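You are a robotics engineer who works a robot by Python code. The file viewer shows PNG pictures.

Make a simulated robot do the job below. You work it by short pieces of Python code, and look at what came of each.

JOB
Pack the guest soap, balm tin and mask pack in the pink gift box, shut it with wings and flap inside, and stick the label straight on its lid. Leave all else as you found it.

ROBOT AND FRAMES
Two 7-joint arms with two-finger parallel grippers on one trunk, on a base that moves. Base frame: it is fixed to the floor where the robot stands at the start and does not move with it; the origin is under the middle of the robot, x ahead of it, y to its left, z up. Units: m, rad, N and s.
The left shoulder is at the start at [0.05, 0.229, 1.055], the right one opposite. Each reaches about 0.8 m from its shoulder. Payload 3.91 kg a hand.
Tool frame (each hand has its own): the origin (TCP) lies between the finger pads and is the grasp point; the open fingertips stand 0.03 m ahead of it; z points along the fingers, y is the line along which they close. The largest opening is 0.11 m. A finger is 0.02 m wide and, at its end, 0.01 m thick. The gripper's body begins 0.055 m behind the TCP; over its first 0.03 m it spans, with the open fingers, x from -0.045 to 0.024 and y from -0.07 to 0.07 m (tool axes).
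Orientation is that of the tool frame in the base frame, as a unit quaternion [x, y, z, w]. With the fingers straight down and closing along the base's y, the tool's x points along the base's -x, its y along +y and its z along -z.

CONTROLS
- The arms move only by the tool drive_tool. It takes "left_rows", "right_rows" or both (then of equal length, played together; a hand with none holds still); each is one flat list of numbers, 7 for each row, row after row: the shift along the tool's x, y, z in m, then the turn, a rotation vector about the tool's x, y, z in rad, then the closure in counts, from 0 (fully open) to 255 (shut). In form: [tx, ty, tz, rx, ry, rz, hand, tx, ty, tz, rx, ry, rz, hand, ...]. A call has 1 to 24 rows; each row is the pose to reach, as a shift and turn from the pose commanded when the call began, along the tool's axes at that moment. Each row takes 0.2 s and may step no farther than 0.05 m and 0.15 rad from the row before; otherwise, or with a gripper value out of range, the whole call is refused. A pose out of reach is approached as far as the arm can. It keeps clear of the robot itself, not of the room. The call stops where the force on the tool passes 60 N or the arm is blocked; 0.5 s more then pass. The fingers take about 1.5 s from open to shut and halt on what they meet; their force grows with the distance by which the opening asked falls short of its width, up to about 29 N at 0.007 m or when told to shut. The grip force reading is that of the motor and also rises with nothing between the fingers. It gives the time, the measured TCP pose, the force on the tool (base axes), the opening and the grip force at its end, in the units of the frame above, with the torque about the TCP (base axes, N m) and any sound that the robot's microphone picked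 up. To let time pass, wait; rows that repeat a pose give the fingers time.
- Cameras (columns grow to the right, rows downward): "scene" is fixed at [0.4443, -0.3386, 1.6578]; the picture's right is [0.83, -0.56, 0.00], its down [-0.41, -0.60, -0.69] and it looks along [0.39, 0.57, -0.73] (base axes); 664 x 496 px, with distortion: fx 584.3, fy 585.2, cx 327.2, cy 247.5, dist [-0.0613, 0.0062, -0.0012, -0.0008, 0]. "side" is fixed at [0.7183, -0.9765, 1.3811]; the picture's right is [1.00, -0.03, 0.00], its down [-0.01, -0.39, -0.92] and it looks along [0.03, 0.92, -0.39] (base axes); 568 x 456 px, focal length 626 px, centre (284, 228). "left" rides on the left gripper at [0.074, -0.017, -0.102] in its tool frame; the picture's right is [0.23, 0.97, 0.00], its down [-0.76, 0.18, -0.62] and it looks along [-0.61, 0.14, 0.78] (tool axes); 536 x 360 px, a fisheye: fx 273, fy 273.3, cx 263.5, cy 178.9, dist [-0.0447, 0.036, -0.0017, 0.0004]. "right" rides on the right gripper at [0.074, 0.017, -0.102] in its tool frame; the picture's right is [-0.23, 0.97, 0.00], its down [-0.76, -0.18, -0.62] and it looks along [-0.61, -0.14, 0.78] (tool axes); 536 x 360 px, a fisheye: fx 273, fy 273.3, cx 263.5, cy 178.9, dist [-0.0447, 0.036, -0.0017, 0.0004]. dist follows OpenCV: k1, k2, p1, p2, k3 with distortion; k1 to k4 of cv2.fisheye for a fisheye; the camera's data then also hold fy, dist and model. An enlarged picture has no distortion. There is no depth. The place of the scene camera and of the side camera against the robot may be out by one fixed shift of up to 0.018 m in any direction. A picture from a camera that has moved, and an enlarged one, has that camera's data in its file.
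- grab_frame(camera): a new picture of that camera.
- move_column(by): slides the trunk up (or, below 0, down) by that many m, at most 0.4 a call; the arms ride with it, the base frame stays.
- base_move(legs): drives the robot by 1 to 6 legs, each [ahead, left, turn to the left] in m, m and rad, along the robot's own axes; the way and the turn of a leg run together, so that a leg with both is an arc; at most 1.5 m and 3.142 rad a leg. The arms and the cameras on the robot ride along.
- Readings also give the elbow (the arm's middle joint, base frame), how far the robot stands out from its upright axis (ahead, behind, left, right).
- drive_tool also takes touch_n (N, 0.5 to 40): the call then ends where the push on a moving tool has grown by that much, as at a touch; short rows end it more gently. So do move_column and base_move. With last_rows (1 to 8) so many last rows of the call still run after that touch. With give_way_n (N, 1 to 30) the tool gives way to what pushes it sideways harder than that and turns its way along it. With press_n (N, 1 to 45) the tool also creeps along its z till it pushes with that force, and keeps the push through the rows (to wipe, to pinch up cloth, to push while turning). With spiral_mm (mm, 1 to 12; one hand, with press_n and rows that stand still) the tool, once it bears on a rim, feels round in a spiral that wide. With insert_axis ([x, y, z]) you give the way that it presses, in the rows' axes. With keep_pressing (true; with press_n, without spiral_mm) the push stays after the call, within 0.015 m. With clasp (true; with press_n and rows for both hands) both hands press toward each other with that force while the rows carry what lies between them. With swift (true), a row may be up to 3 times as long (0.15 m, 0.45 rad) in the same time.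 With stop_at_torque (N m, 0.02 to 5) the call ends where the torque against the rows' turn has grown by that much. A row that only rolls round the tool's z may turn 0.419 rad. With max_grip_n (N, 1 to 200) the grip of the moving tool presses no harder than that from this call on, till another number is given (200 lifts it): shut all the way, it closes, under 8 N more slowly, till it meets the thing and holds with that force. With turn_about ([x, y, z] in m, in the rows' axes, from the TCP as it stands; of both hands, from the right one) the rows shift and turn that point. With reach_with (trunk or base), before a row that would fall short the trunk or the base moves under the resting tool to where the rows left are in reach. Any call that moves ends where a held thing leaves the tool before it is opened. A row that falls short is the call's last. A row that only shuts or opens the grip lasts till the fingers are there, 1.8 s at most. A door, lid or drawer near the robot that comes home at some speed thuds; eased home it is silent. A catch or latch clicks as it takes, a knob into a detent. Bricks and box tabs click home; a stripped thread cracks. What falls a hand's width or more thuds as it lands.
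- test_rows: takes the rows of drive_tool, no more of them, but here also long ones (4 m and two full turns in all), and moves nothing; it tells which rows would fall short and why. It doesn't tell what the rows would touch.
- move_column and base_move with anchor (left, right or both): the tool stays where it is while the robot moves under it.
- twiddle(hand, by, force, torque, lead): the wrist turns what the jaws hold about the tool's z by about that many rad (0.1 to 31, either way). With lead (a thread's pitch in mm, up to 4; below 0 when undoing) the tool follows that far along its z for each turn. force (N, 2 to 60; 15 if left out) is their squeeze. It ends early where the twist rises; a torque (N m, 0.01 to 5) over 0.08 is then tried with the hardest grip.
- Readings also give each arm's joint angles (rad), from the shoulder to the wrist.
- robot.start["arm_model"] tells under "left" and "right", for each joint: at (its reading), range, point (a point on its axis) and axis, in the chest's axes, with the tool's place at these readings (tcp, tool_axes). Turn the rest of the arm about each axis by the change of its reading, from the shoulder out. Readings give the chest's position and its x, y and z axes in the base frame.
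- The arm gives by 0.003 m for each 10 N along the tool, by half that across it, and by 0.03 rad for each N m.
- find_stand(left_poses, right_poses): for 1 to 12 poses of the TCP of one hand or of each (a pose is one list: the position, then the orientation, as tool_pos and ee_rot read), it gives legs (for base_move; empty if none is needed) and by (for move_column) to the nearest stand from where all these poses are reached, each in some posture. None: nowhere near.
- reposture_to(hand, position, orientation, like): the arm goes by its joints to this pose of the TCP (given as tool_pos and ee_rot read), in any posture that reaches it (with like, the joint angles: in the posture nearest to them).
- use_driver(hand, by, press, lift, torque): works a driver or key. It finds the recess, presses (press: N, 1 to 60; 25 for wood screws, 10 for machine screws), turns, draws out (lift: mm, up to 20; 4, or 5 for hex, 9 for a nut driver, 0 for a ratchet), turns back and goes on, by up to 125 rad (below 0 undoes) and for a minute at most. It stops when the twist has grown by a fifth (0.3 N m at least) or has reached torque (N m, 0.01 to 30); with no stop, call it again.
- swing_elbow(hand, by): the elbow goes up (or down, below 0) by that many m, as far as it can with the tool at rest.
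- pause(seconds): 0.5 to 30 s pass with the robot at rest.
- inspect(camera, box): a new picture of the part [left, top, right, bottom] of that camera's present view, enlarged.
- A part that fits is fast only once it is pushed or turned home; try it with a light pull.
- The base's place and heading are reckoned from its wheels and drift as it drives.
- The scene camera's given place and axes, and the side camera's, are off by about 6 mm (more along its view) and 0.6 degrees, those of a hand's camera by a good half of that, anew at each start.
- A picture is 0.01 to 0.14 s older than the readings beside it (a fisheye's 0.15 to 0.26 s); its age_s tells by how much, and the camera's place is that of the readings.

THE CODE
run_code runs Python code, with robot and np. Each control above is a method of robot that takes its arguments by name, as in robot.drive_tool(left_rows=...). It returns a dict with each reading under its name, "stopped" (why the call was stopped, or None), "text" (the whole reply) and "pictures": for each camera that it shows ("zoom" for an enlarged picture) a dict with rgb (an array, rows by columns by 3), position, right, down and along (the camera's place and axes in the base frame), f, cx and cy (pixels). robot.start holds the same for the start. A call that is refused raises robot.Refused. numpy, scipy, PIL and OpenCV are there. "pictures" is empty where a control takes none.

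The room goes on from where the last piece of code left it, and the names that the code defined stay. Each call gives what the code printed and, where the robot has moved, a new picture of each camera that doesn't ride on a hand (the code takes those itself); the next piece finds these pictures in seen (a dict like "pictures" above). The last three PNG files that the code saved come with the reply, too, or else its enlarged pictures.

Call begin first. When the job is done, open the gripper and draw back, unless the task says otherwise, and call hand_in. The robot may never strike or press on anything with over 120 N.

Request:
begin()

```text
The code runs in /workdir/runs/start0.
clock: 0.0
left_tool_pos: [0.3466, 0.3167, 0.9719]
left_ee_rot: [-0.001, 1.0, 0.0, 0.0]
left_ft_force: [0.2, -0.4, -0.5]
left_moment: [-0.01, -0.01, 0.02]
left_grip_width: 0.11
left_finger_force: 0.1
left_joint angles: [-0.305, 2.033, 0.485, 2.143, 2.018, -1.45, 0.73]
left_elbow: [0.1091, 0.5018, 1.1889]
right_tool_pos: [0.4728, -0.102, 1.0407]
right_ee_rot: [0.0, 1.0, -0.001, 0.0]
right_ft_force: [0.1, -0.8, -0.8]
right_moment: [0.0, -0.01, 0.0]
right_grip_width: 0.1102
right_finger_force: 0.0
right_joint angles: [1.707, 0.417, -1.194, 1.491, -1.471, 2.011, -2.021]
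right_elbow: [0.3368, -0.3403, 1.1012]
trunk travel left (down, up): [-0.275, 0.228]
robot x, y, heading: [-0.0012, 0.0028, -0.001]
stands out: [0.519, 0.295, 0.576, 0.408]
chest position: [0.0005, 0.0002, 1.0555]
chest axes: [[1.0, 0.0, 0.0], [0.0, 1.0, 0.0], [0.0, 0.0, 1.0]]
at 0 s; pictures: scene, side
```

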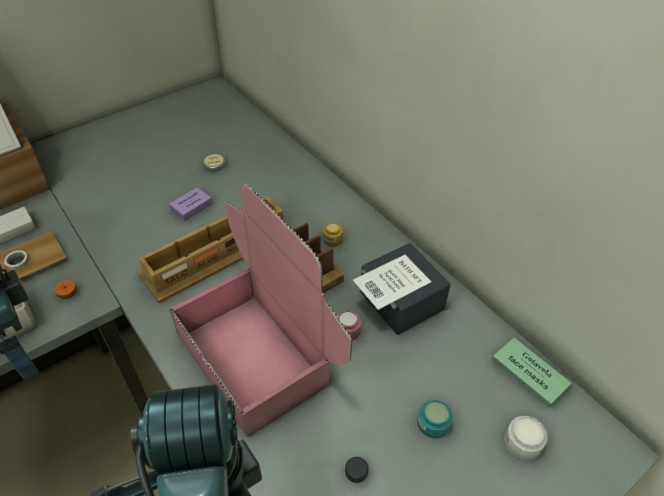

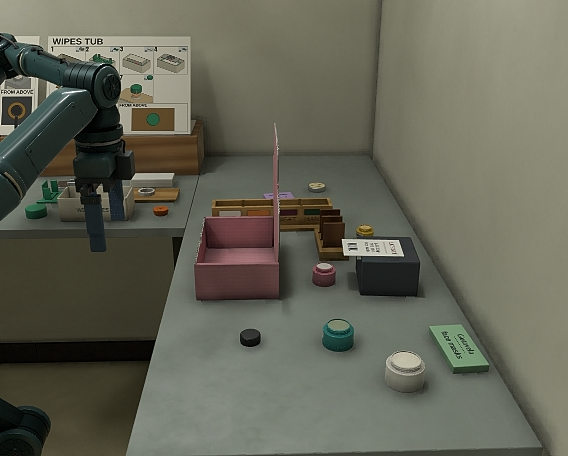

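```python
print(robot.start.keys())
print(robot.start['text'] if 'text' in robot.start else '')
print(robot.start['arm_model'])
for k,v in robot.start['pictures'].items():
    print(k,{a:b for a,b in v.items() if a!='rgb'})
r=robot.inspect(camera='scene',box=[140,130,380,310])
r=robot.inspect(camera='scene',box=[150,170,390,440])
r=robot.inspect(camera='scene',box=[330,210,600,480])
```

```text
dict_keys(['stopped', 'text', 'clock', 'left_tool_pos', 'left_ee_rot', 'left_ft_force', 'left_moment', 'left_grip_width', 'left_finger_force', 'left_joint angles', 'left_elbow', 'right_tool_pos', 'right_ee_rot', 'right_ft_force', 'right_moment', 'right_grip_width', 'right_finger_force', 'right_joint angles', 'right_elbow', 'trunk travel left (down, up)', 'robot x, y, heading', 'stands out', 'chest position', 'chest axes', 'pictures', 'arm_model'])
clock: 0.0
left_tool_pos: [0.3466, 0.3167, 0.9719]
left_ee_rot: [-0.001, 1.0, 0.0, 0.0]
left_ft_force: [0.2, -0.4, -0.5]
left_moment: [-0.01, -0.01, 0.02]
left_grip_width: 0.11
left_finger_force: 0.1
left_joint angles: [-0.305, 2.033, 0.485, 2.143, 2.018, -1.45, 0.73]
left_elbow: [0.1091, 0.5018, 1.1889]
right_tool_pos: [0.4728, -0.102, 1.0407]
right_ee_rot: [0.0, 1.0, -0.001, 0.0]
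right_ft_force: [0.1, -0.8, -0.8]
right_moment: [0.0, -0.01, 0.0]
right_grip_width: 0.1102
right_finger_force: 0.0
right_joint angles: [1.707, 0.417, -1.194, 1.491, -1.471, 2.011, -2.021]
right_elbow: [0.3368, -0.3403, 1.1012]
trunk travel left (down, up): [-0.275, 0.228]
robot x, y, heading: [-0.0012, 0.0028, -0.001]
stands out: [0.519, 0.295, 0.576, 0.408]
chest position: [0.0005, 0.0002, 1.0555]
chest axes: [[1.0, 0.0, 0.0], [0.0, 1.0, 0.0], [0.0, 0.0, 1.0]]
{'left': {'at': [-0.30613, 2.03418, 0.4859, 2.14344, 2.01778, -1.45037, 0.72885], 'range': [[-1.15192, 2.96706], [-0.40143, 2.56563], [-2.56563, 2.56563], [0.03491, 2.51327], [-2.86234, 2.86234], [-2.00713, 2.00713], [-3.00197, 3.00197]], 'point': [[0.05, 0.1646, 0.0], [0.05, 0.229, 0.0], [0.0625, 0.3122, 0.0396], [0.1111, 0.5021, 0.1347], [0.1951, 0.4515, 0.1318], [0.3463, 0.3169, 0.1073], [0.3464, 0.3169, 0.0523]], 'axis': [[0.0, -1.0, 0.0], [0.9535, 0.0, -0.3014], [-0.1347, -0.8946, -0.4261], [0.2069, 0.3952, -0.895], [-0.7415, 0.6602, 0.1201], [-0.665, -0.7468, -0.0006], [-0.0004, -0.0004, 1.0]], 'slides': [False, False, False, False, False, False, False], 'tcp': [0.3464, 0.317, -0.0827], 'tool_axes': [[-1.0, -0.0014, -0.0004], [-0.0014, 1.0, 0.0004], [0.0004, 0.0004, -1.0]]}, 'right': {'at': [1.70711, 0.41678, -1.19293, 1.48981, -1.47096, 2.00992, -2.02179], 'range': [[-1.15192, 2.96706], [-0.40143, 2.56563], [-2.56563, 2.56563], [0.03491, 2.51327], [-2.86234, 2.86234], [-2.00713, 2.00713], [-3.00197, 3.00197]], 'point': [[0.05, -0.1646, 0.0], [0.05, -0.229, 0.0], [0.1342, -0.2667, 0.0116], [0.3373, -0.3375, 0.0468], [0.3927, -0.2688, 0.0895], [0.4733, -0.1026, 0.1762], [0.4733, -0.1026, 0.1212]], 'axis': [[0.0, -1.0, 0.0], [0.1359, 0.0, -0.9907], [0.9059, -0.4049, 0.1242], [-0.2743, -0.3373, 0.9005], [0.3949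, 0.8144, 0.4253], [-0.8998, 0.4362, 0.0001], [0.0, 0.0002, -1.0]], 'slides': [False, False, False, False, False, False, False], 'tcp': [0.4733, -0.1026, -0.0138], 'tool_axes': [[-1.0, 0.0004, 0.0], [0.0004, 1.0, 0.0002], [0.0, 0.0002, -1.0]]}}
scene {'position': array([ 0.4443, -0.3386,  1.6578]), 'right': array([ 0.8261, -0.5636,  0.    ]), 'down': array([-0.4104, -0.6015, -0.6854]), 'along': array([ 0.3863,  0.5662, -0.7282]), 'f': 584.3, 'cx': 327.2, 'cy': 247.5, 'fy': 585.2, 'dist': array([-0.0613,  0.0062, -0.0012, -0.0008,  0.    ]), 'model': 'radial', 'age_s': 0.138}
right {'position': array([ 0.3995, -0.0852,  1.1424]), 'right': array([2.288e-01, 9.735e-01, 9.000e-04]), 'down': array([ 0.761 , -0.1795,  0.6234]), 'along': array([ 0.6069, -0.142 , -0.782 ]), 'f': 273.0, 'cx': 263.5, 'cy': 178.9, 'fy': 273.3, 'dist': array([-0.0447,  0.036 , -0.0017,  0.0004]), 'model': 'fisheye', 'age_s': 0.187}
left {'position': array([0.2728, 0.2993, 1.0743]), 'right': array([-0.2286,  0.9735,  0.0012]), 'down': array([0.7612, 0.178 , 0.6237]), 'along': array([ 0.6069,  0.1435, -0.7817]), 'f': 273.0, 'cx': 263.5, 'cy': 178.9, 'fy': 273.3, 'dist': array([-0.0447,  0.036 , -0.0017,  0.0004]), 'model': 'fisheye', 'age_s': 0.242}
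side {'position': array([ 0.7183, -0.9765,  1.3811]), 'right': array([ 0.9996, -0.029 ,  0.    ]), 'down': array([-0.0112, -0.3872, -0.9219]), 'along': array([ 0.0267,  0.9215, -0.3874]), 'f': 626.4, 'cx': 284.0, 'cy': 228.0, 'age_s': 0.127}
at 0 s; pictures: 002_zoom.png, 003_zoom.png, 004_zoom.png
```

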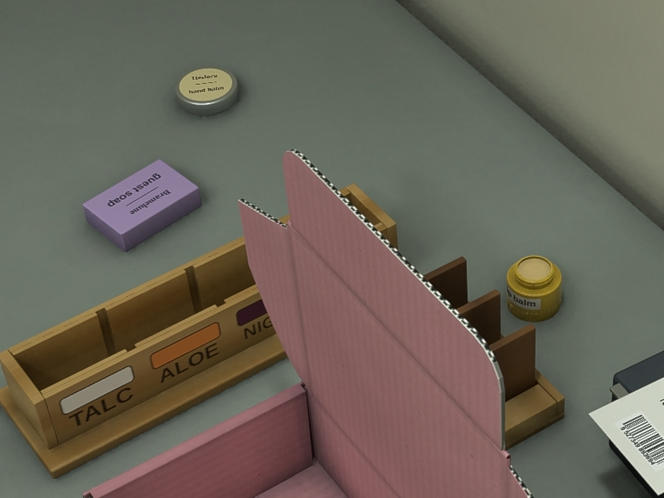

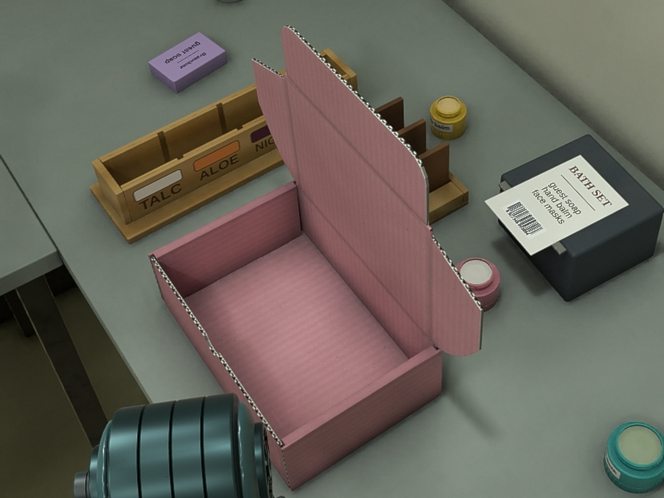

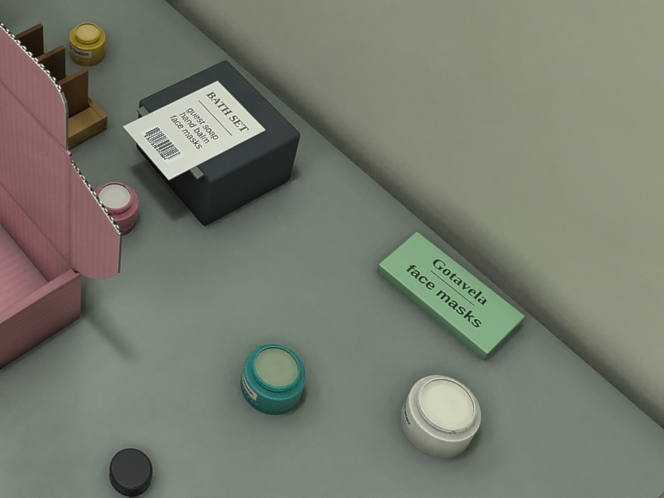

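```python
r=robot.inspect(camera='side',box=[170,110,390,310])
r=robot.inspect(camera='side',box=[300,190,440,310])
r=robot.inspect(camera='side',box=[0,20,230,240])
```

```text
at 0 s; pictures: 005_zoom.png, 006_zoom.png, 007_zoom.png
```

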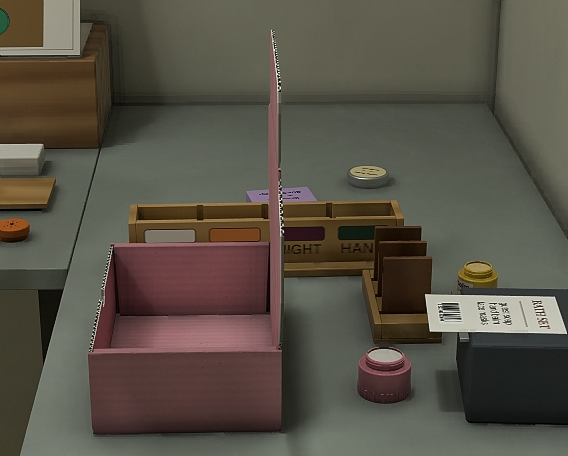

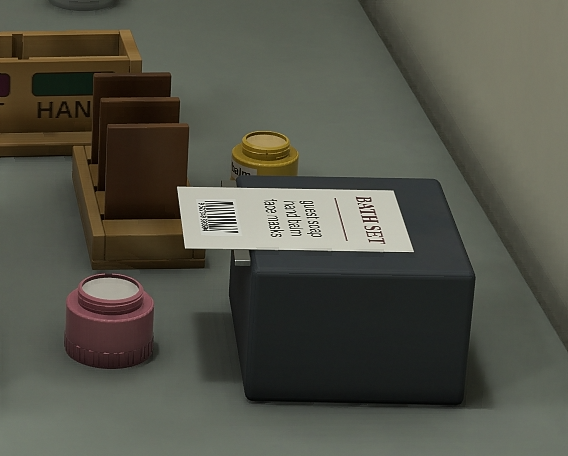

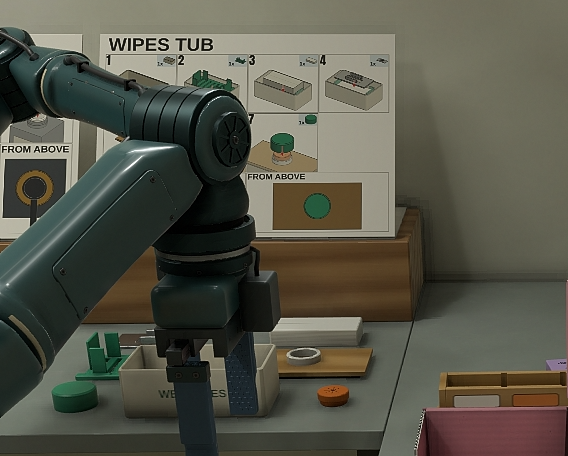

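```python
from PIL import Image
import cv2
def save(p,name):
    Image.fromarray(np.asarray(p['rgb']).astype(np.uint8)).save(name)
a=robot.grab_frame(camera='left'); b=robot.grab_frame(camera='right')
save(a['pictures']['left'],'l.png'); save(b['pictures']['right'],'r.png')
print(a['text'])
```

```text
taken
at 0 s; pictures: l.png, r.png
```

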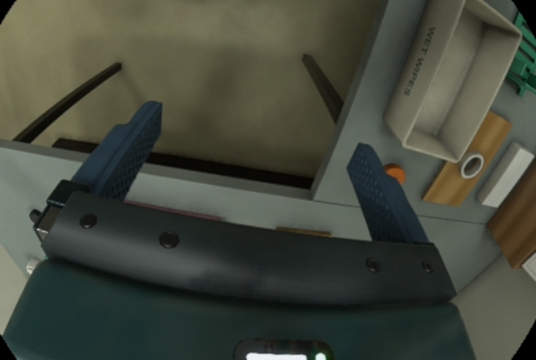

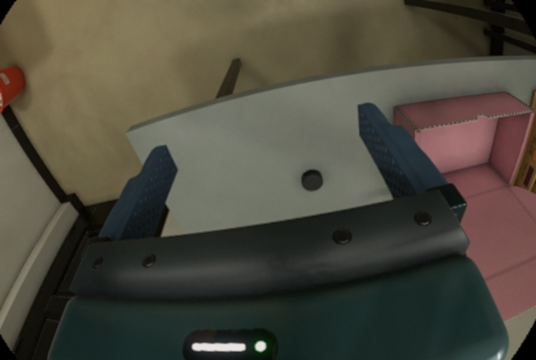

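```python
from scipy.spatial.transform import Rotation as Rot
from scipy.optimize import least_squares
def ray(p,u,v):
    f=p['f']; fy=p.get('fy',f)
    K=np.array([[f,0,p['cx']],[0,fy,p['cy']],[0,0,1.]])
    pt=np.array([[[u,v]]],float)
    if p.get('model')=='fisheye':
        q=cv2.fisheye.undistortPoints(pt,K,np.array(p['dist'],float))[0,0]
    elif p.get('dist') is not None:
        q=cv2.undistortPoints(pt,K,np.array(p['dist'],float))[0,0]
    else:
        q=[(u-p['cx'])/f,(v-p['cy'])/fy]
    d=q[0]*np.array(p['right'])+q[1]*np.array(p['down'])+np.array(p['along'])
    return np.array(p['position'],float),d/np.linalg.norm(d)
def proj(p,X):
    X=np.atleast_2d(np.array(X,float))-np.array(p['position'])
    C=np.stack([X@np.array(p['right']),X@np.array(p['down']),X@np.array(p['along'])],1)
    f=p['f']; fy=p.get('fy',f)
    K=np.array([[f,0,p['cx']],[0,fy,p['cy']],[0,0,1.]])
    if p.get('model')=='fisheye':
        r=np.hypot(C[:,0],C[:,1]); th=np.arctan2(r,C[:,2]); k=p['dist']
        td=th*(1+k[0]*th**2+k[1]*th**4+k[2]*th**6+k[3]*th**8)
        s=td/np.maximum(r,1e-9)
        return np.stack([f*C[:,0]*s+p['cx'],fy*C[:,1]*s+p['cy']],1)
    d=p.get('dist'); d=np.zeros(5) if d is None else np.array(d,float)
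    return cv2.projectPoints(C.reshape(-1,1,3),np.zeros(3),np.zeros(3),K,d)[0].reshape(-1,2)
def onz(p,u,v,z):
    o,d=ray(p,u,v); return o+d*(z-o[2])/d[2]
def onplane(p,u,v,P,n):
    o,d=ray(p,u,v); return o+d*((np.array(P)-o)@n)/(d@n)
def tri(*obs):
    A=np.zeros((3,3));b=np.zeros(3);rs=[]
    for p,u,v in obs:
        o,d=ray(p,u,v); M=np.eye(3)-np.outer(d,d); A+=M; b+=M@o; rs.append((o,d))
    X=np.linalg.solve(A,b)
    e=[np.linalg.norm(np.cross(X-o,d)) for o,d in rs]
    return np.round(X,4),np.round(e,4)
def zoom(cam,box):
    return robot.inspect(camera=cam,box=box)['pictures']['zoom']
z2=zoom('scene',[140,130,380,310]); z3=zoom('scene',[150,170,390,440]); z4=zoom('scene',[330,210,600,480])
z5=zoom('side',[170,110,390,310]); z6=zoom('side',[300,190,440,310])
SC=robot.start['pictures']['scene']; SD=robot.start['pictures']['side']
print({a:b for a,b in z2.items() if a!='rgb'})
print('box front right top',tri((z3,283,447),(z5,90,352)))
print('box front right bottom',tri((z3,292,487),(z5,94,433)))
print('box back right top',tri((z3,441,350),(z5,281,350)))
print('box back right bottom',tri((z3,441,396),(z5,282,430)))
print('box front left top',tri((z3,151,257),(z5,111,244)))
print('box back left top',tri((z3,296,182),(z5,269,242)))
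print('flap top left',tri((z3,287,27),(z5,273,30)))
print('tin',tri((z2,207,84),(z5,368,172)))
print('soap corner',tri((z2,160,160),(z5,307,187)),tri((z2,83,205),(z5,246,191)))
print('label',tri((z4,123,126),(z6,177,187)),tri((z4,168,180),(z6,185,248)),tri((z4,266,128),(z6,414,252)),tri((z4,220,80),(z6,394,191)))
print('mask',tri((z4,417,233),(SD,461,325)),tri((z4,378,265),(SD,430,326)),tri((z4,486,353),(SD,453,368)),tri((z4,524,317),(SD,489,365)))
print('blk',tri((z4,131,468),(SD,250,334)))
print('white',tri((z4,447,402),(SD,405,359)),'teal',tri((z4,275,367),(SD,338,325)),'pink',tri((z4,116,196),(z6,110,288)))
```

```text
{'position': array([ 0.4443, -0.3386,  1.6578]), 'right': array([ 0.8261, -0.5636,  0.    ]), 'down': array([-0.4104, -0.6015, -0.6854]), 'along': array([ 0.3863,  0.5662, -0.7282]), 'f': 1606.3, 'cx': 518.3, 'cy': 324.8, 'age_s': 0.138}
box front right top (array([0.5778, 0.0712, 0.8671]), array([0.006, 0.006]))
box front right bottom (array([0.5777, 0.0727, 0.7916]), array([0.0051, 0.0051]))
box back right top (array([0.7341, 0.0753, 0.8644]), array([0.0053, 0.0053]))
box back right bottom (array([0.7339, 0.0739, 0.7903]), array([0.0061, 0.0061]))
box front left top (array([0.5713, 0.3112, 0.8646]), array([0.0085, 0.0085]))
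box back left top (array([0.7265, 0.3172, 0.8627]), array([0.0066, 0.0066]))
flap top left (array([0.7311, 0.298 , 1.0761]), array([0.0071, 0.0071]))
tin (array([0.8544, 0.7316, 0.7894]), array([0.0097, 0.0097]))
soap corner (array([0.7737, 0.6529, 0.7982]), array([0.01, 0.01])) (array([0.6994, 0.6357, 0.8001]), array([0.0104, 0.0104]))
label (array([0.8665, 0.1936, 0.8599]), array([0.0051, 0.0051])) (array([0.8617, 0.1147, 0.861 ]), array([0.0049, 0.0049])) (array([0.9797, 0.1108, 0.8599]), array([0.0031, 0.0031])) (array([0.9842, 0.1868, 0.8597]), array([0.0037, 0.0037]))
mask (array([ 1.0541, -0.0389,  0.7969]), array([0.0026, 0.0026])) (array([ 0.9969, -0.0435,  0.7979]), array([0.004, 0.004])) (array([ 1.0061, -0.1646,  0.7981]), array([0.0008, 0.0008])) (array([ 1.0639, -0.1598,  0.7986]), array([0.0016, 0.0016]))
blk (array([ 0.6836, -0.0708,  0.8053]), array([0.0039, 0.0039]))
white (array([ 0.9243, -0.1827,  0.8289]), array([0.0009, 0.0009])) teal (array([ 0.8321, -0.0757,  0.8234]), array([0.0032, 0.0032])) pink (array([0.8277, 0.1501, 0.8216]), array([0.0047, 0.0047]))
at 0 s; pictures: 012_zoom.png, 013_zoom.png, 014_zoom.png
```

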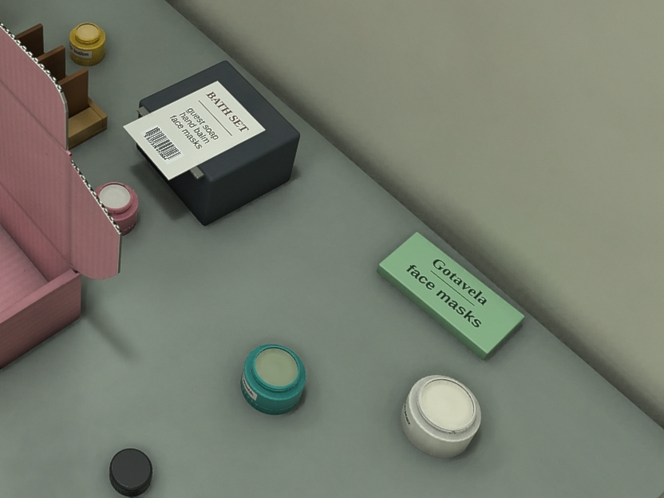

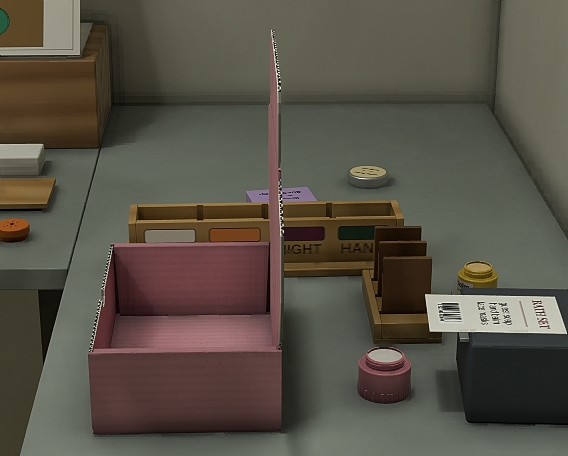

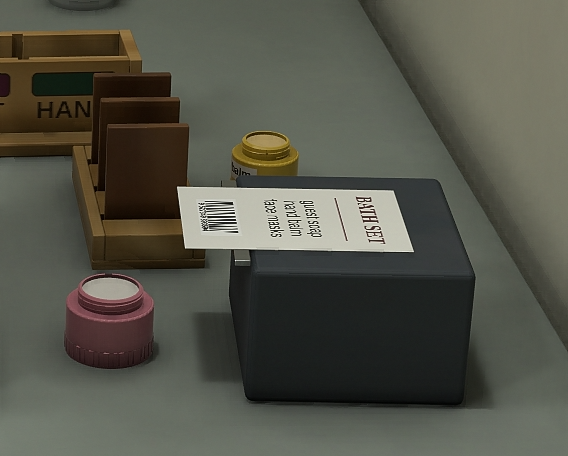

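```python
S=dict(robot.start)
GRIP={'left':0,'right':0}
def upd(r):
    for k,v in r.items():
        if k not in('pictures',): S[k]=v
    return r
def pose(h):
    return np.array(S[h+'_tool_pos'],float),Rot.from_quat(S[h+'_ee_rot']).as_matrix()
def Rz(a): return Rot.from_euler('z',a,degrees=True).as_matrix()
def Ry(a): return Rot.from_euler('y',a,degrees=True).as_matrix()
def Rx(a): return Rot.from_euler('x',a,degrees=True).as_matrix()
RD=np.diag([-1.,1,-1])
def quat(R): return list(Rot.from_matrix(R).as_quat())
def g2c(w): return float(np.clip(255*(1-w/0.11),0,255))
def interp(p0,R0,p1,R1,ds,da):
    rv=Rot.from_matrix(R0.T@R1).as_rotvec()
    n=int(max(1,np.ceil(np.linalg.norm(p1-p0)/ds),np.ceil(np.linalg.norm(rv)/da)))
    return [(p0+(p1-p0)*i/n,R0@Rot.from_rotvec(rv*i/n).as_matrix()) for i in range(1,n+1)]
def torows(p0,R0,ps,gs):
    rows=[];prev=np.zeros(3)
    for (p,R),g in zip(ps,gs):
        rv=Rot.from_matrix(R0.T@R).as_rotvec()
        n=np.linalg.norm(rv)
        if n>1e-6:
            alt=rv*(n-2*np.pi)/n
            if np.linalg.norm(alt-prev)<np.linalg.norm(rv-prev): rv=alt
        prev=rv
        rows+=list(R0.T@(p-p0))+list(rv)+[g]
    return [float(x) for x in rows]
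def stat(h=None):
    for k in ([h] if h else ['left','right']):
        p,R=pose(k)
        print(k,'p',np.round(p,4),'z',np.round(R[:,2],3),'y',np.round(R[:,1],3),'F',S[k+'_ft_force'],'w',S[k+'_grip_width'],'gf',S[k+'_finger_force'],'q',S[k+'_joint angles'],'elb',S[k+'_elbow'])
def extra(r):
    keys=('left_','right_','clock','trunk travel','robot x','stands out','chest ')
    t=[l for l in r['text'].split('\n') if not l.startswith(keys)]
    if t: print('   >>',' | '.join(t))
def plan(h,wps,ds=0.03,da=0.1):
    p,R=pose(h); ps=[]
    for w in wps:
        p1=np.array(w[0],float) if w[0] is not None else p
        R1=w[1] if len(w)>1 and w[1] is not None else R
        ps+=interp(p,R,p1,R1,ds,da); p,R=p1,R1
    return ps
def run(h,ps,g=None,quiet=False,**kw):
    if g is not None: GRIP[h]=g
    r=None
    for i in range(0,len(ps),24):
        p0,R0=pose(h); ch=ps[i:i+24]
        r=upd(robot.drive_tool(**{h+'_rows':torows(p0,R0,ch,[GRIP[h]]*len(ch))},**kw))
        extra(r)
        if r['stopped']: print('STOPPED',r['stopped']); break
        if np.linalg.norm(pose(h)[0]-ch[-1][0])>0.012 and 'press_n' not in kw and 'give_way_n' not in kw:
            print('OFF TARGET',np.round(pose(h)[0]-ch[-1][0],4)); r['stopped']='off'; break
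    if not quiet: stat(h)
    return r
def go(h,p=None,R=None,g=None,ds=0.03,da=0.1,**kw):
    return run(h,plan(h,[(p,R)],ds,da),g,**kw)
def gos(h,wps,g=None,ds=0.03,da=0.1,**kw):
    return run(h,plan(h,wps,ds,da),g,**kw)
def test(h,wps):
    p0,R0=pose(h); ps=[];p,R=p0,R0
    for w in wps:
        p=np.array(w[0],float) if w[0] is not None else p
        R=w[1] if len(w)>1 and w[1] is not None else R
        ps.append((p,R))
    r=robot.test_rows(**{h+'_rows':torows(p0,R0,ps,[GRIP[h]]*len(ps))}); print(r['text']); return r
def grip(h,g,n=1,**kw):
    GRIP[h]=g
    r=upd(robot.drive_tool(**{h+'_rows':[0,0,0,0,0,0,g]*n},**kw)); extra(r); stat(h); return r
def snap(c,name=None):
    p=robot.grab_frame(camera=c)['pictures'][c]
    if name: save(p,name)
    return p
r=go('left',[0.33,0.30,1.0],Rz(-150)@RD,da=0.14)
L1=snap('left','l.png')
print(r['text'])
```

```text
>> left joints allow a turn about the tool's z of: [1.222, -5.061]
left p [0.3298 0.3004 1.0017] z [-0.002 -0.001 -1.   ] y [ 0.493 -0.87  -0.001] F [-0.1, -0.3, 0.6] w 0.11 gf 0.1 q [-0.457, 1.944, 0.81, 2.173, 2.032, -1.634, -1.782] elb [0.1209, 0.5135, 1.1627]
clock: 4.2
left_tool_pos: [0.3298, 0.3004, 1.0017]
left_ee_rot: [0.967, 0.255, -0.001, 0.0]
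left_ft_force: [-0.1, -0.3, 0.6]
left_moment: [0.0, 0.04, 0.0]
left_grip_width: 0.11
left_finger_force: 0.1
left_joint angles: [-0.457, 1.944, 0.81, 2.173, 2.032, -1.634, -1.782]
left_elbow: [0.1209, 0.5135, 1.1627]
right_tool_pos: [0.4727, -0.102, 1.0407]
right_ee_rot: [0.0, 1.0, -0.001, 0.0]
right_ft_force: [0.2, -0.9, -0.3]
right_moment: [-0.02, 0.01, 0.01]
right_grip_width: 0.1102
right_finger_force: 0.2
right_joint angles: [1.705, 0.417, -1.194, 1.492, -1.471, 2.009, -2.021]
right_elbow: [0.3368, -0.3403, 1.1012]
left joints allow a turn about the tool's z of: [1.222, -5.061]
trunk travel left (down, up): [-0.275, 0.228]
robot x, y, heading: [-0.0012, 0.0028, -0.001]
stands out: [0.519, 0.295, 0.583, 0.408]
chest position: [0.0009, -0.0006, 1.0564]
chest axes: [[1.0, 0.0, 0.0], [0.0, 1.0, 0.0], [0.0, 0.0, 1.0]]
at 4 s; pictures: scene, side, l.png
```

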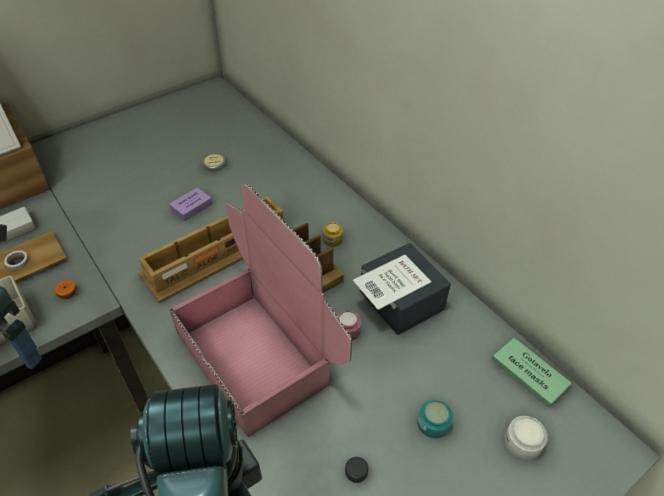

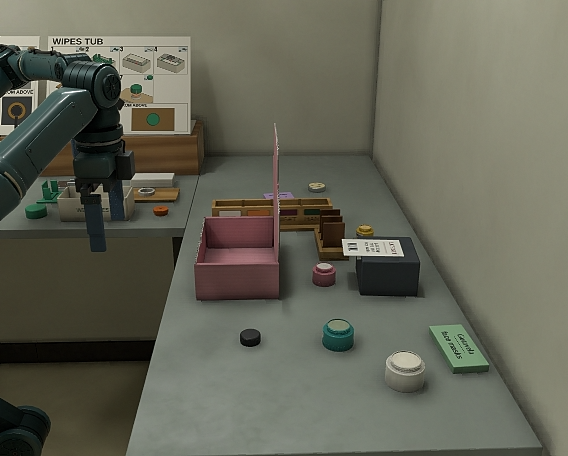

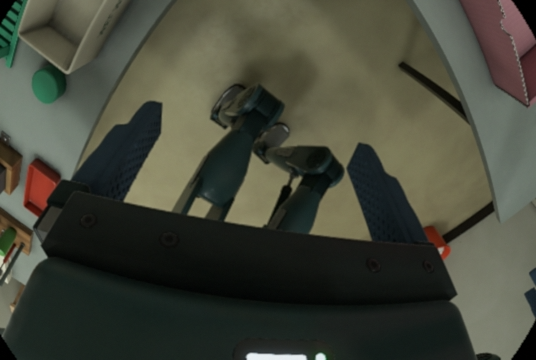

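```python
print('leg',onz(L1,401,65,0),onz(L1,445,240,0))
L0=a['pictures']['left'];R0_=b['pictures']['right']
print('legs',onz(L0,120,66,0),onz(L0,305,56,0),onz(R0_,238,60,0))
print('wheels',onz(L1,228,103,0.1),onz(L1,275,140,0.1),'knees',onz(L1,262,105,0.45),onz(L1,328,165,0.45))
zt=0.783
print('table edge',onz(SC,124,312,zt),onz(SC,170,385,zt),onz(SD,127,455,zt),onz(SD,183,237,zt),onz(R0_,128,130,zt),onz(L0,315,193,zt))
print('left table',onz(SC,0,372,zt),onz(SC,122,307,zt),onz(L0,385,0,zt),onz(L1,130,50,zt))
print('wall',onz(SC,222,76,zt),onz(SC,450,278,zt),onz(SC,657,456,zt),onz(SD,373,156,zt),onz(SD,540,448,zt),onz(SD,460,315,zt))
print('mask',onz(z4,417,233,.797),onz(z4,524,317,.797),onz(SD,461,325,.797),onz(SD,489,365,.797))
```

```text
leg [ 0.62225667 -0.25492058  0.        ] [ 0.27380011 -1.764347    0.        ]
legs [ 0.63973448 -0.25203118  0.        ] [0.46501103 0.51431018 0.        ] [ 0.63949688 -0.25081005  0.        ]
wheels [-0.01578757  0.17293644  0.1       ] [-0.01427391 -0.08382622  0.1       ] knees [0.1791283  0.16687604 0.45      ] [ 0.17373898 -0.10724341  0.45      ]
table edge [0.49993188 0.4191031  0.783     ] [0.50821841 0.22757488 0.783     ] [ 0.52937702 -0.32288622  0.783     ] [0.51731109 0.39782768 0.783     ] [ 0.52935333 -0.3412027   0.783     ] [0.50737062 0.43123702 0.783     ]
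left table [0.26909787 0.41656564 0.783     ] [0.50108936 0.43250809 0.783     ] [0.23331627 0.4228817  0.783     ] [0.23693045 0.44119509 0.783     ]
wall [1.03896952 1.06720195 0.783     ] [1.0614577  0.13750023 0.783     ] [ 1.08344165 -0.32339558  0.783     ] [1.0796073  1.06768321 0.783     ] [ 1.08100953 -0.32585913  0.783     ] [1.07337452 0.02091889 0.783     ]
mask [ 1.05082274 -0.03968123  0.797     ] [ 1.06308048 -0.1597788   0.797     ] [ 1.056998   -0.03633006  0.797     ] [ 1.06674616 -0.15609811  0.797     ]
at 4 s; pictures: none, as the robot has not moved
```

```python
go('left',[0.33,0.28,1.06],RD,da=0.14)
r=upd(robot.move_column(by=0.1)); extra(r); stat()
r=upd(robot.base_move(legs=[[0.15,0,0]])); print(r['text'])
```

```text
>> left joints allow a turn about the tool's z of: [4.014, -2.443]
left p [0.3294 0.2802 1.0583] z [-0.     0.006 -1.   ] y [-0.012  1.     0.006] F [-1.1, 0.7, -0.1] w 0.11 gf 0.1 q [-0.127, 2.248, 0.522, 2.08, 2.313, -1.511, 0.724] elb [0.0924, 0.4637, 1.2482]
left p [0.33   0.2809 1.1581] z [-0.     0.006 -1.   ] y [-0.006  1.     0.006] F [-0.1, -0.6, 0.7] w 0.11 gf 0.1 q [-0.136, 2.241, 0.536, 2.08, 2.306, -1.518, 0.728] elb [0.0921, 0.4653, 1.3515]
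right p [ 0.4726 -0.1039  1.1399] z [ 0.    -0.002 -1.   ] y [ 0.     1.    -0.002] F [0.3, 0.0, 0.6] w 0.1102 gf 0.0 q [1.705, 0.419, -1.194, 1.492, -1.471, 2.009, -2.021] elb [0.3371, -0.3396, 1.2025]
clock: 12.0
left_tool_pos: [0.4823, 0.2794, 1.159]
left_ee_rot: [-0.004, 1.0, -0.001, 0.001]
left_ft_force: [-0.4, 0.1, -0.2]
left_moment: [0.02, -0.01, 0.0]
left_grip_width: 0.11
left_finger_force: 0.0
left_joint angles: [-0.134, 2.236, 0.534, 2.077, 2.309, -1.518, 0.724]
left_elbow: [0.2479, 0.4672, 1.3502]
right_tool_pos: [0.6269, -0.1029, 1.1413]
right_ee_rot: [0.0, 1.0, -0.001, 0.0]
right_ft_force: [0.4, -0.2, -0.4]
right_moment: [0.0, -0.01, -0.01]
right_grip_width: 0.1102
right_finger_force: 0.0
right_joint angles: [1.707, 0.417, -1.194, 1.491, -1.471, 2.011, -2.023]
right_elbow: [0.4882, -0.3366, 1.2037]
trunk travel left (down, up): [-0.375, 0.128]
robot x, y, heading: [0.1516, -0.001, 0.002]
stands out: [0.518, 0.295, 0.541, 0.408]
chest position: [0.1521, -0.0013, 1.1544]
chest axes: [[1.0, 0.0005, 0.0003], [-0.0005, 1.0, 0.0], [-0.0003, 0.0, 1.0]]
at 12 s; pictures: scene, side
```

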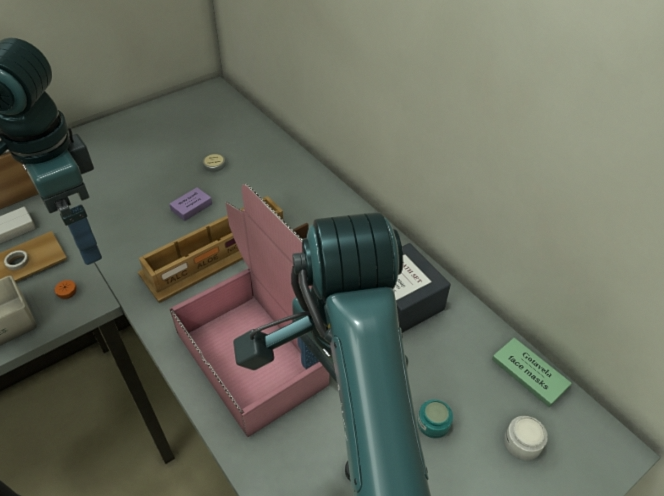

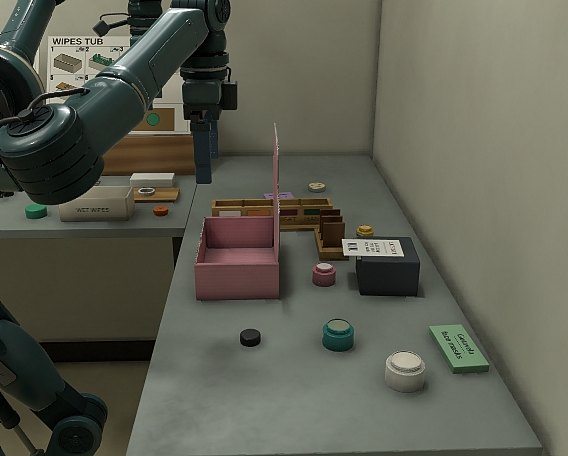

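```python
print(onplane(SD,105,430,[0,-0.13,0],np.array([0,1,0])),onplane(SD,0,305,[0,-0.13,0],np.array([0,1,0])))
go('left',[0.55,0.25,1.13],Ry(-15)@RD)
La=snap('left','l1.png')
test('left',[([0.55,0.25,1.13],Rz(-80)@RD),([0.5,0.2,1.1],Rz(-160)@RD),([0.48,0.15,1.05],Rz(-170)@Ry(-30)@RD)])
r=gos('left',[([0.55,0.25,1.13],Rz(-80)@RD),([0.5,0.2,1.1],Rz(-160)@RD),([0.48,0.2,1.08],Rz(-170)@Ry(-25)@RD)],da=0.14)
Lb=snap('left','l2.png')
```

```text
[ 0.44218092 -0.13        0.6610418 ] [ 0.30998078 -0.13        0.90326646]
   >> left joints allow a turn about the tool's z of: [4.014, -2.269]
left p [0.5516 0.2484 1.1294] z [ 0.26   0.004 -0.966] y [-0.003  1.     0.004] F [-1.5, 0.5, -0.1] w 0.11 gf 0.1 q [-0.276, 2.34, 0.56, 2.1, 2.094, -1.171, 0.838] elb [0.28, 0.4433, 1.3659]
every row is in reach
   >> left joints allow a turn about the tool's z of: [1.047, -5.236]
   >> left joints allow a turn about the tool's z of: [1.047, -5.236]
left p [0.4797 0.1999 1.0794] z [-0.419 -0.07  -0.905] y [ 0.173 -0.985 -0.004] F [0.1, 0.1, 0.2] w 0.11 gf 0.0 q [-0.864, 2.299, 1.023, 1.974, 2.386, -1.607, -2.021] elb [0.3758, 0.4472, 1.2893]
at 19 s; pictures: scene, side, l1.png, l2.png
```

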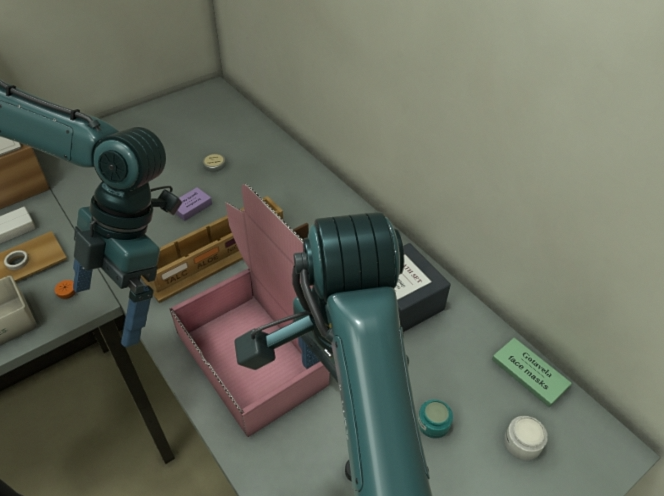

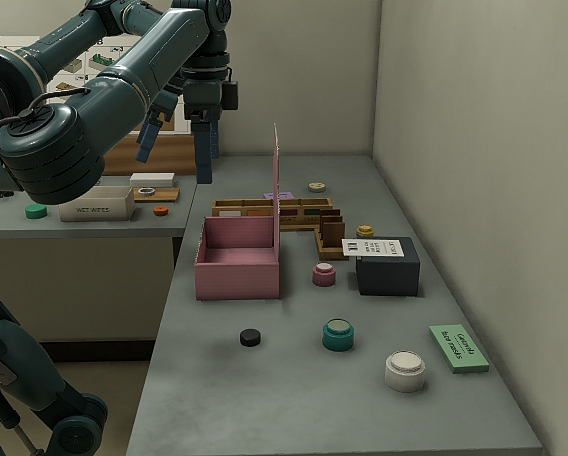

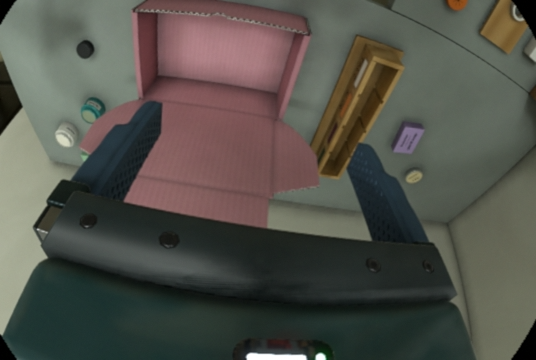

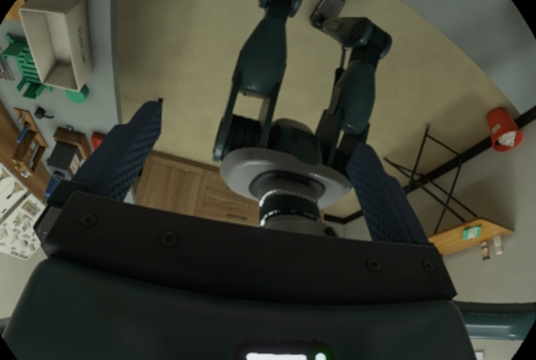

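```python
sd=seen['side']
print('knee',tri((Lb,376,40),(sd,82,432)))
print('thigh',tri((Lb,362,95),(sd,20,350)))
for z in (0.8,0.85,0.9,0.95):
    print(z,onz(Lb,222,165,z),onz(Lb,352,186,z),onz(Lb,288,155,z))
for x in (0.15,):
    print('hip',onplane(Lb,216,140,[x,0,0],np.array([1,0,0])),onplane(Lb,360,160,[x,0,0],np.array([1,0,0])))
for nm,ps in [('tin',[[0.85,0.72,0.79]+quat(Rz(35)@Ry(-20)@RD)]),('soap',[[0.74,0.62,0.79]+quat(Rz(15)@RD)])]:
    print(nm,robot.find_stand(left_poses=ps)['text'])
print(robot.find_stand(right_poses=[[1.03,-0.1,0.79]+quat(Ry(-20)@Rz(90)@RD)])['text'])
```

```text
knee (array([ 0.3738, -0.0663,  0.6058]), array([0.0065, 0.0065]))
thigh (array([ 0.2969, -0.0443,  0.7585]), array([0.0118, 0.0118]))
0.8 [-0.03559686  0.14042256  0.8       ] [ 0.04928203 -0.21208519  0.8       ] [0.0960963  0.01435744 0.8       ]
0.85 [0.05564827 0.15444687 0.85      ] [ 0.12805964 -0.14628243  0.85      ] [0.16799755 0.04689894 0.85      ]
0.9 [0.1468934  0.16847117 0.9       ] [ 0.20683725 -0.08047967  0.9       ] [0.2398988  0.07944045 0.9       ]
0.95 [0.23813854 0.18249547 0.95      ] [ 0.28561486 -0.01467691  0.95      ] [0.31180005 0.11198195 0.95      ]
hip [0.15       0.19015121 0.85279657] [ 0.15       -0.15954563  0.78385983]
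tin legs: [[0.225, 0.15, 0.0]]
by: -0.1
soap legs: [[0.15, 0.15, 0.0]]
by: 0.0
legs: [[0.15, 0.0, 0.0], [0.0, 0.0, 1.047]]
by: 0.0
at 19 s; pictures: scene, side
```

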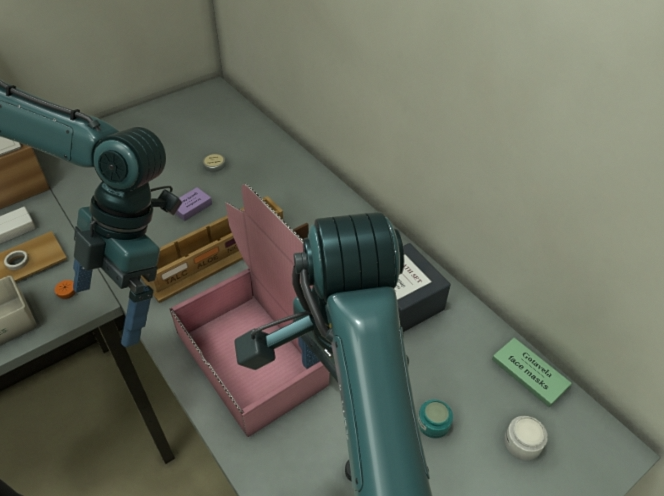

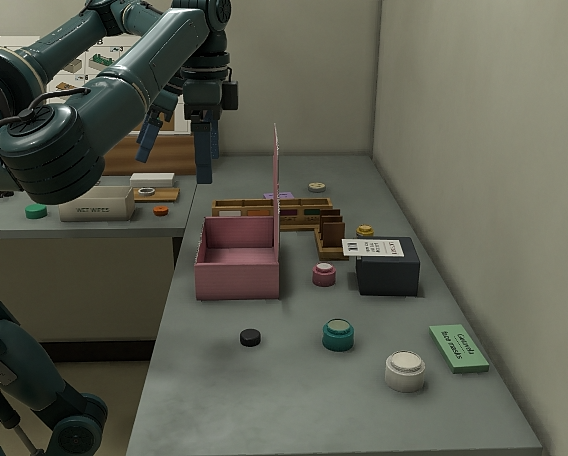

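```python
r=gos('left',[([0.5,0.25,1.1],Rz(-160)@RD),([0.52,0.33,1.13],Rz(-70)@RD),([0.52,0.40,1.13],Rz(20)@Ry(-15)@RD)],da=0.14)
r=go('right',[0.50,-0.28,1.12],Ry(-15)@RD)
r=upd(robot.move_column(by=-0.06)); extra(r)
r=upd(robot.base_move(legs=[[0.13,0.14,0]])); print(r['text'])
Lc=snap('left','l.png')
```

```text
>> left joints allow a turn about the tool's z of: [3.316, -2.618]
   >> left joints allow a turn about the tool's z of: [3.84, -2.094]
left p [0.5193 0.4001 1.1303] z [ 0.247  0.091 -0.965] y [-0.347  0.938 -0.001] F [-0.3, -0.6, -0.5] w 0.11 gf 0.1 q [-0.199, 1.735, 0.658, 2.059, 1.723, -1.728, 0.92] elb [0.2297, 0.534, 1.2136]
   >> right joints allow a turn about the tool's z of: [5.061, -0.873]
right p [ 0.5004 -0.2794  1.1175] z [ 0.26   0.007 -0.966] y [-0.007  1.     0.005] F [-0.6, -0.5, 0.3] w 0.1102 gf 0.0 q [1.874, 1.271, -1.314, 2.274, -1.368, 1.782, -2.117] elb [0.307, -0.522, 1.1906]
clock: 30.5
left_tool_pos: [0.6492, 0.5407, 1.0704]
left_ee_rot: [-0.172, 0.976, 0.023, 0.129]
left_ft_force: [-0.1, 0.8, 0.3]
left_moment: [-0.02, -0.02, 0.0]
left_grip_width: 0.11
left_finger_force: 0.1
left_joint angles: [-0.232, 1.73, 0.693, 2.059, 1.717, -1.733, 0.918]
left_elbow: [0.3629, 0.6705, 1.1528]
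right_tool_pos: [0.631, -0.138, 1.0587]
right_ee_rot: [-0.002, 0.992, 0.002, 0.13]
right_ft_force: [-0.8, 0.5, -0.5]
right_moment: [-0.01, -0.02, 0.03]
right_grip_width: 0.1102
right_finger_force: 0.1
right_joint angles: [1.881, 1.272, -1.332, 2.276, -1.37, 1.775, -2.115]
right_elbow: [0.4345, -0.3805, 1.1341]
trunk travel left (down, up): [-0.317, 0.186]
robot x, y, heading: [0.2855, 0.1389, -0.005]
stands out: [0.404, 0.295, 0.599, 0.583]
chest position: [0.2833, 0.1402, 1.0956]
chest axes: [[1.0, 0.0004, -0.0002], [-0.0004, 1.0, -0.0001], [0.0002, 0.0001, 1.0]]
at 31 s; pictures: scene, side, l.png
```

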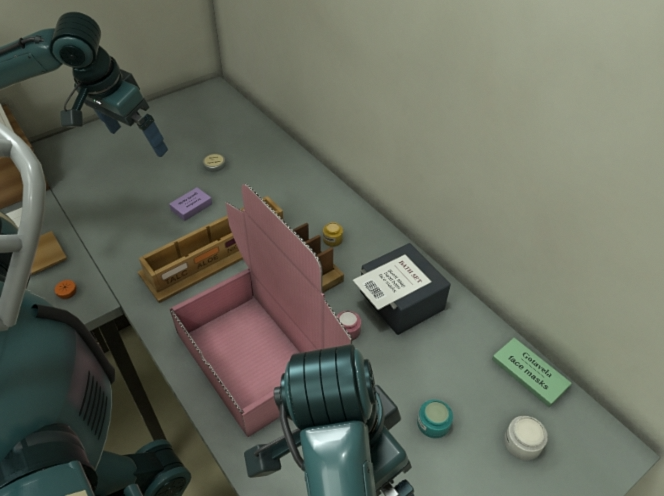

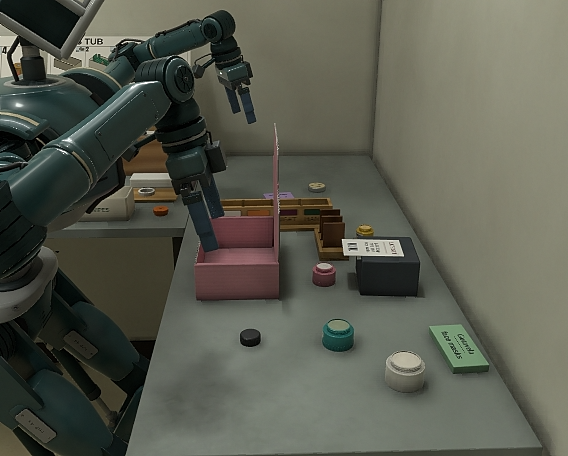

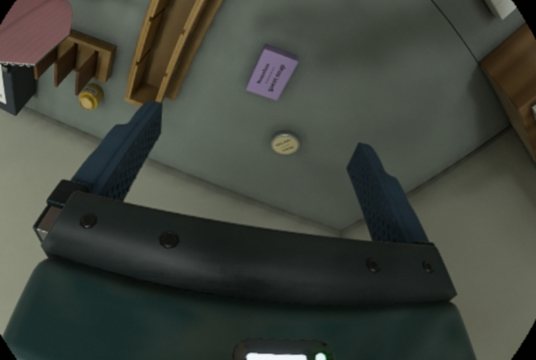

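```python
def zoomat(cam,X,half=45,name=None,asp=None):
    p=snap(cam); u,v=proj(p,X)[0]
    H,W=p['rgb'].shape[:2]
    hw=half*(asp or W/H)
    b=[int(max(0,u-hw)),int(max(0,v-half)),int(min(W,u+hw)),int(min(H,v+half))]
    z=zoom(cam,b)
    if name: save(z,name)
    return z
A1=zoomat('left',[0.79,0.66,0.79],65,'a1.png')
go('left',[0.735,0.62,0.93],Rz(15)@RD)
A2=zoomat('left',[0.77,0.65,0.79],90,'a2.png')
A2f=snap('left','a2f.png')
```

```text
>> left joints allow a turn about the tool's z of: [3.316, -2.967]
left p [0.7362 0.6201 0.9308] z [ 0.003 -0.004 -1.   ] y [-0.258  0.966 -0.004] F [0.3, -0.2, -0.2] w 0.11 gf 0.0 q [-0.778, 2.002, 0.557, 1.492, 1.904, -1.335, 0.414] elb [0.4437, 0.6431, 1.1844]
at 32 s; pictures: scene, side, a1.png, a2.png, a2f.png
```

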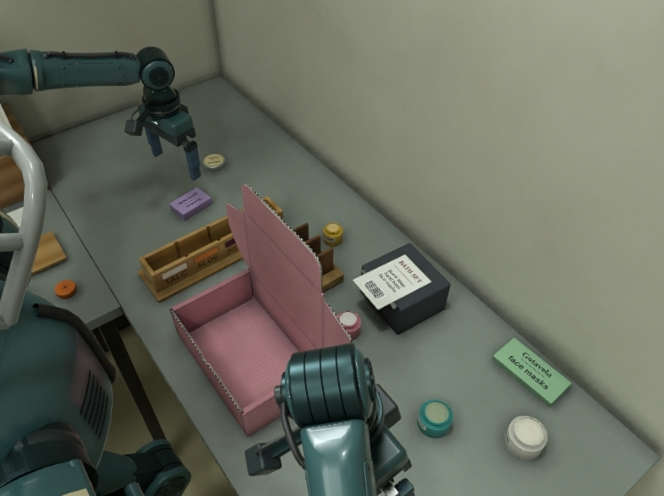

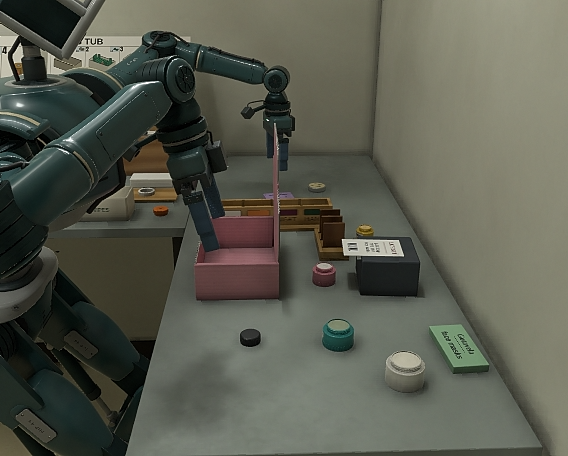

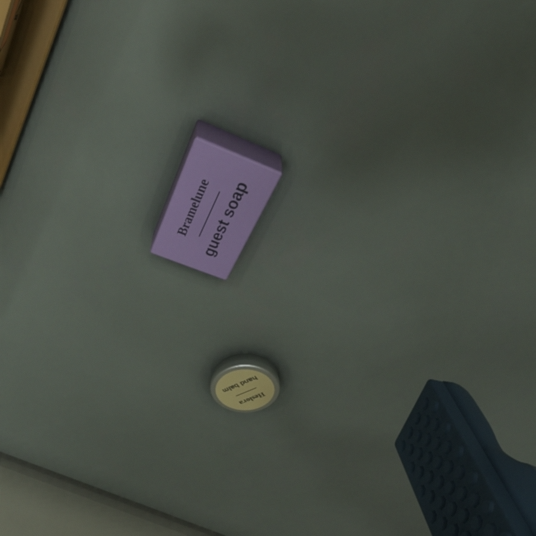

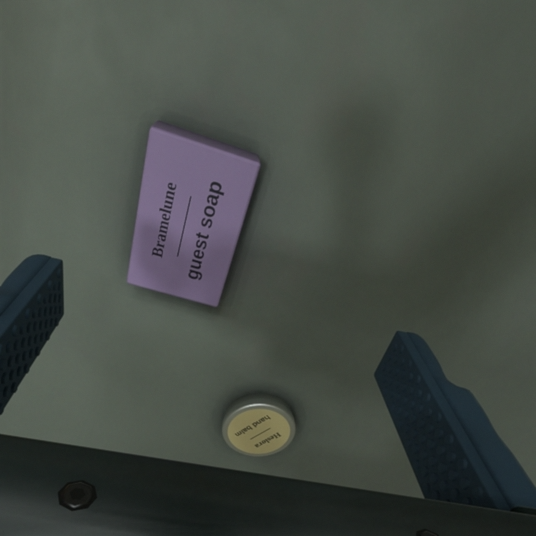

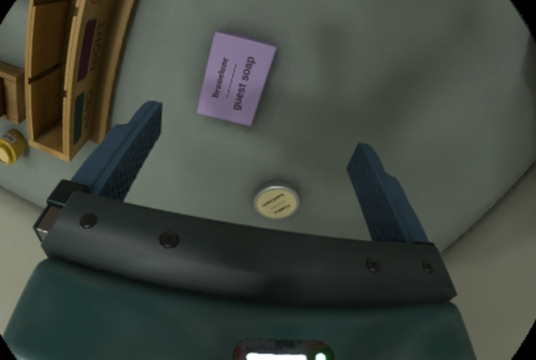

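```python
c1=[(195,137),(282,172),(226,279),(151,252)]; c2=[(151,127),(260,163),(217,306),(127,282)]
for u,v in zip(c1,c2): print(tri((A1,*u),(A2,*v)))
print('tin',tri((A1,244,390),(A2,259,431)))
for z in (0.80,0.805):
    print([np.round(onz(A2,*v,z),4) for v in c2])
print({k:v for k,v in A2.items() if k!='rgb'})
```

```text
(array([0.712 , 0.5632, 0.8135]), array([0.0006, 0.0006]))
(array([0.7021, 0.6125, 0.8115]), array([0.0008, 0.0008]))
(array([0.7746, 0.6266, 0.8146]), array([0.0008, 0.0008]))
(array([0.7835, 0.5778, 0.8167]), array([0.0008, 0.0008]))
tin (array([0.8421, 0.6911, 0.8211]), array([0., 0.]))
[array([0.7151, 0.5616, 0.8   ]), array([0.7044, 0.6134, 0.8   ]), array([0.7825, 0.629 , 0.8   ]), array([0.7932, 0.577 , 0.8   ])]
[array([0.7141, 0.562 , 0.805 ]), array([0.7036, 0.6127, 0.805 ]), array([0.7801, 0.628 , 0.805 ]), array([0.7906, 0.5771, 0.805 ])]
{'position': array([0.6697, 0.5837, 1.0322]), 'right': array([-0.4706,  0.8824, -0.0049]), 'down': array([0.6879, 0.3703, 0.6242]), 'along': array([ 0.5526,  0.2904, -0.7813]), 'f': 433.8, 'cx': 237.2, 'cy': 391.4, 'age_s': 0.254}
at 32 s; pictures: none, as the robot has not moved
```

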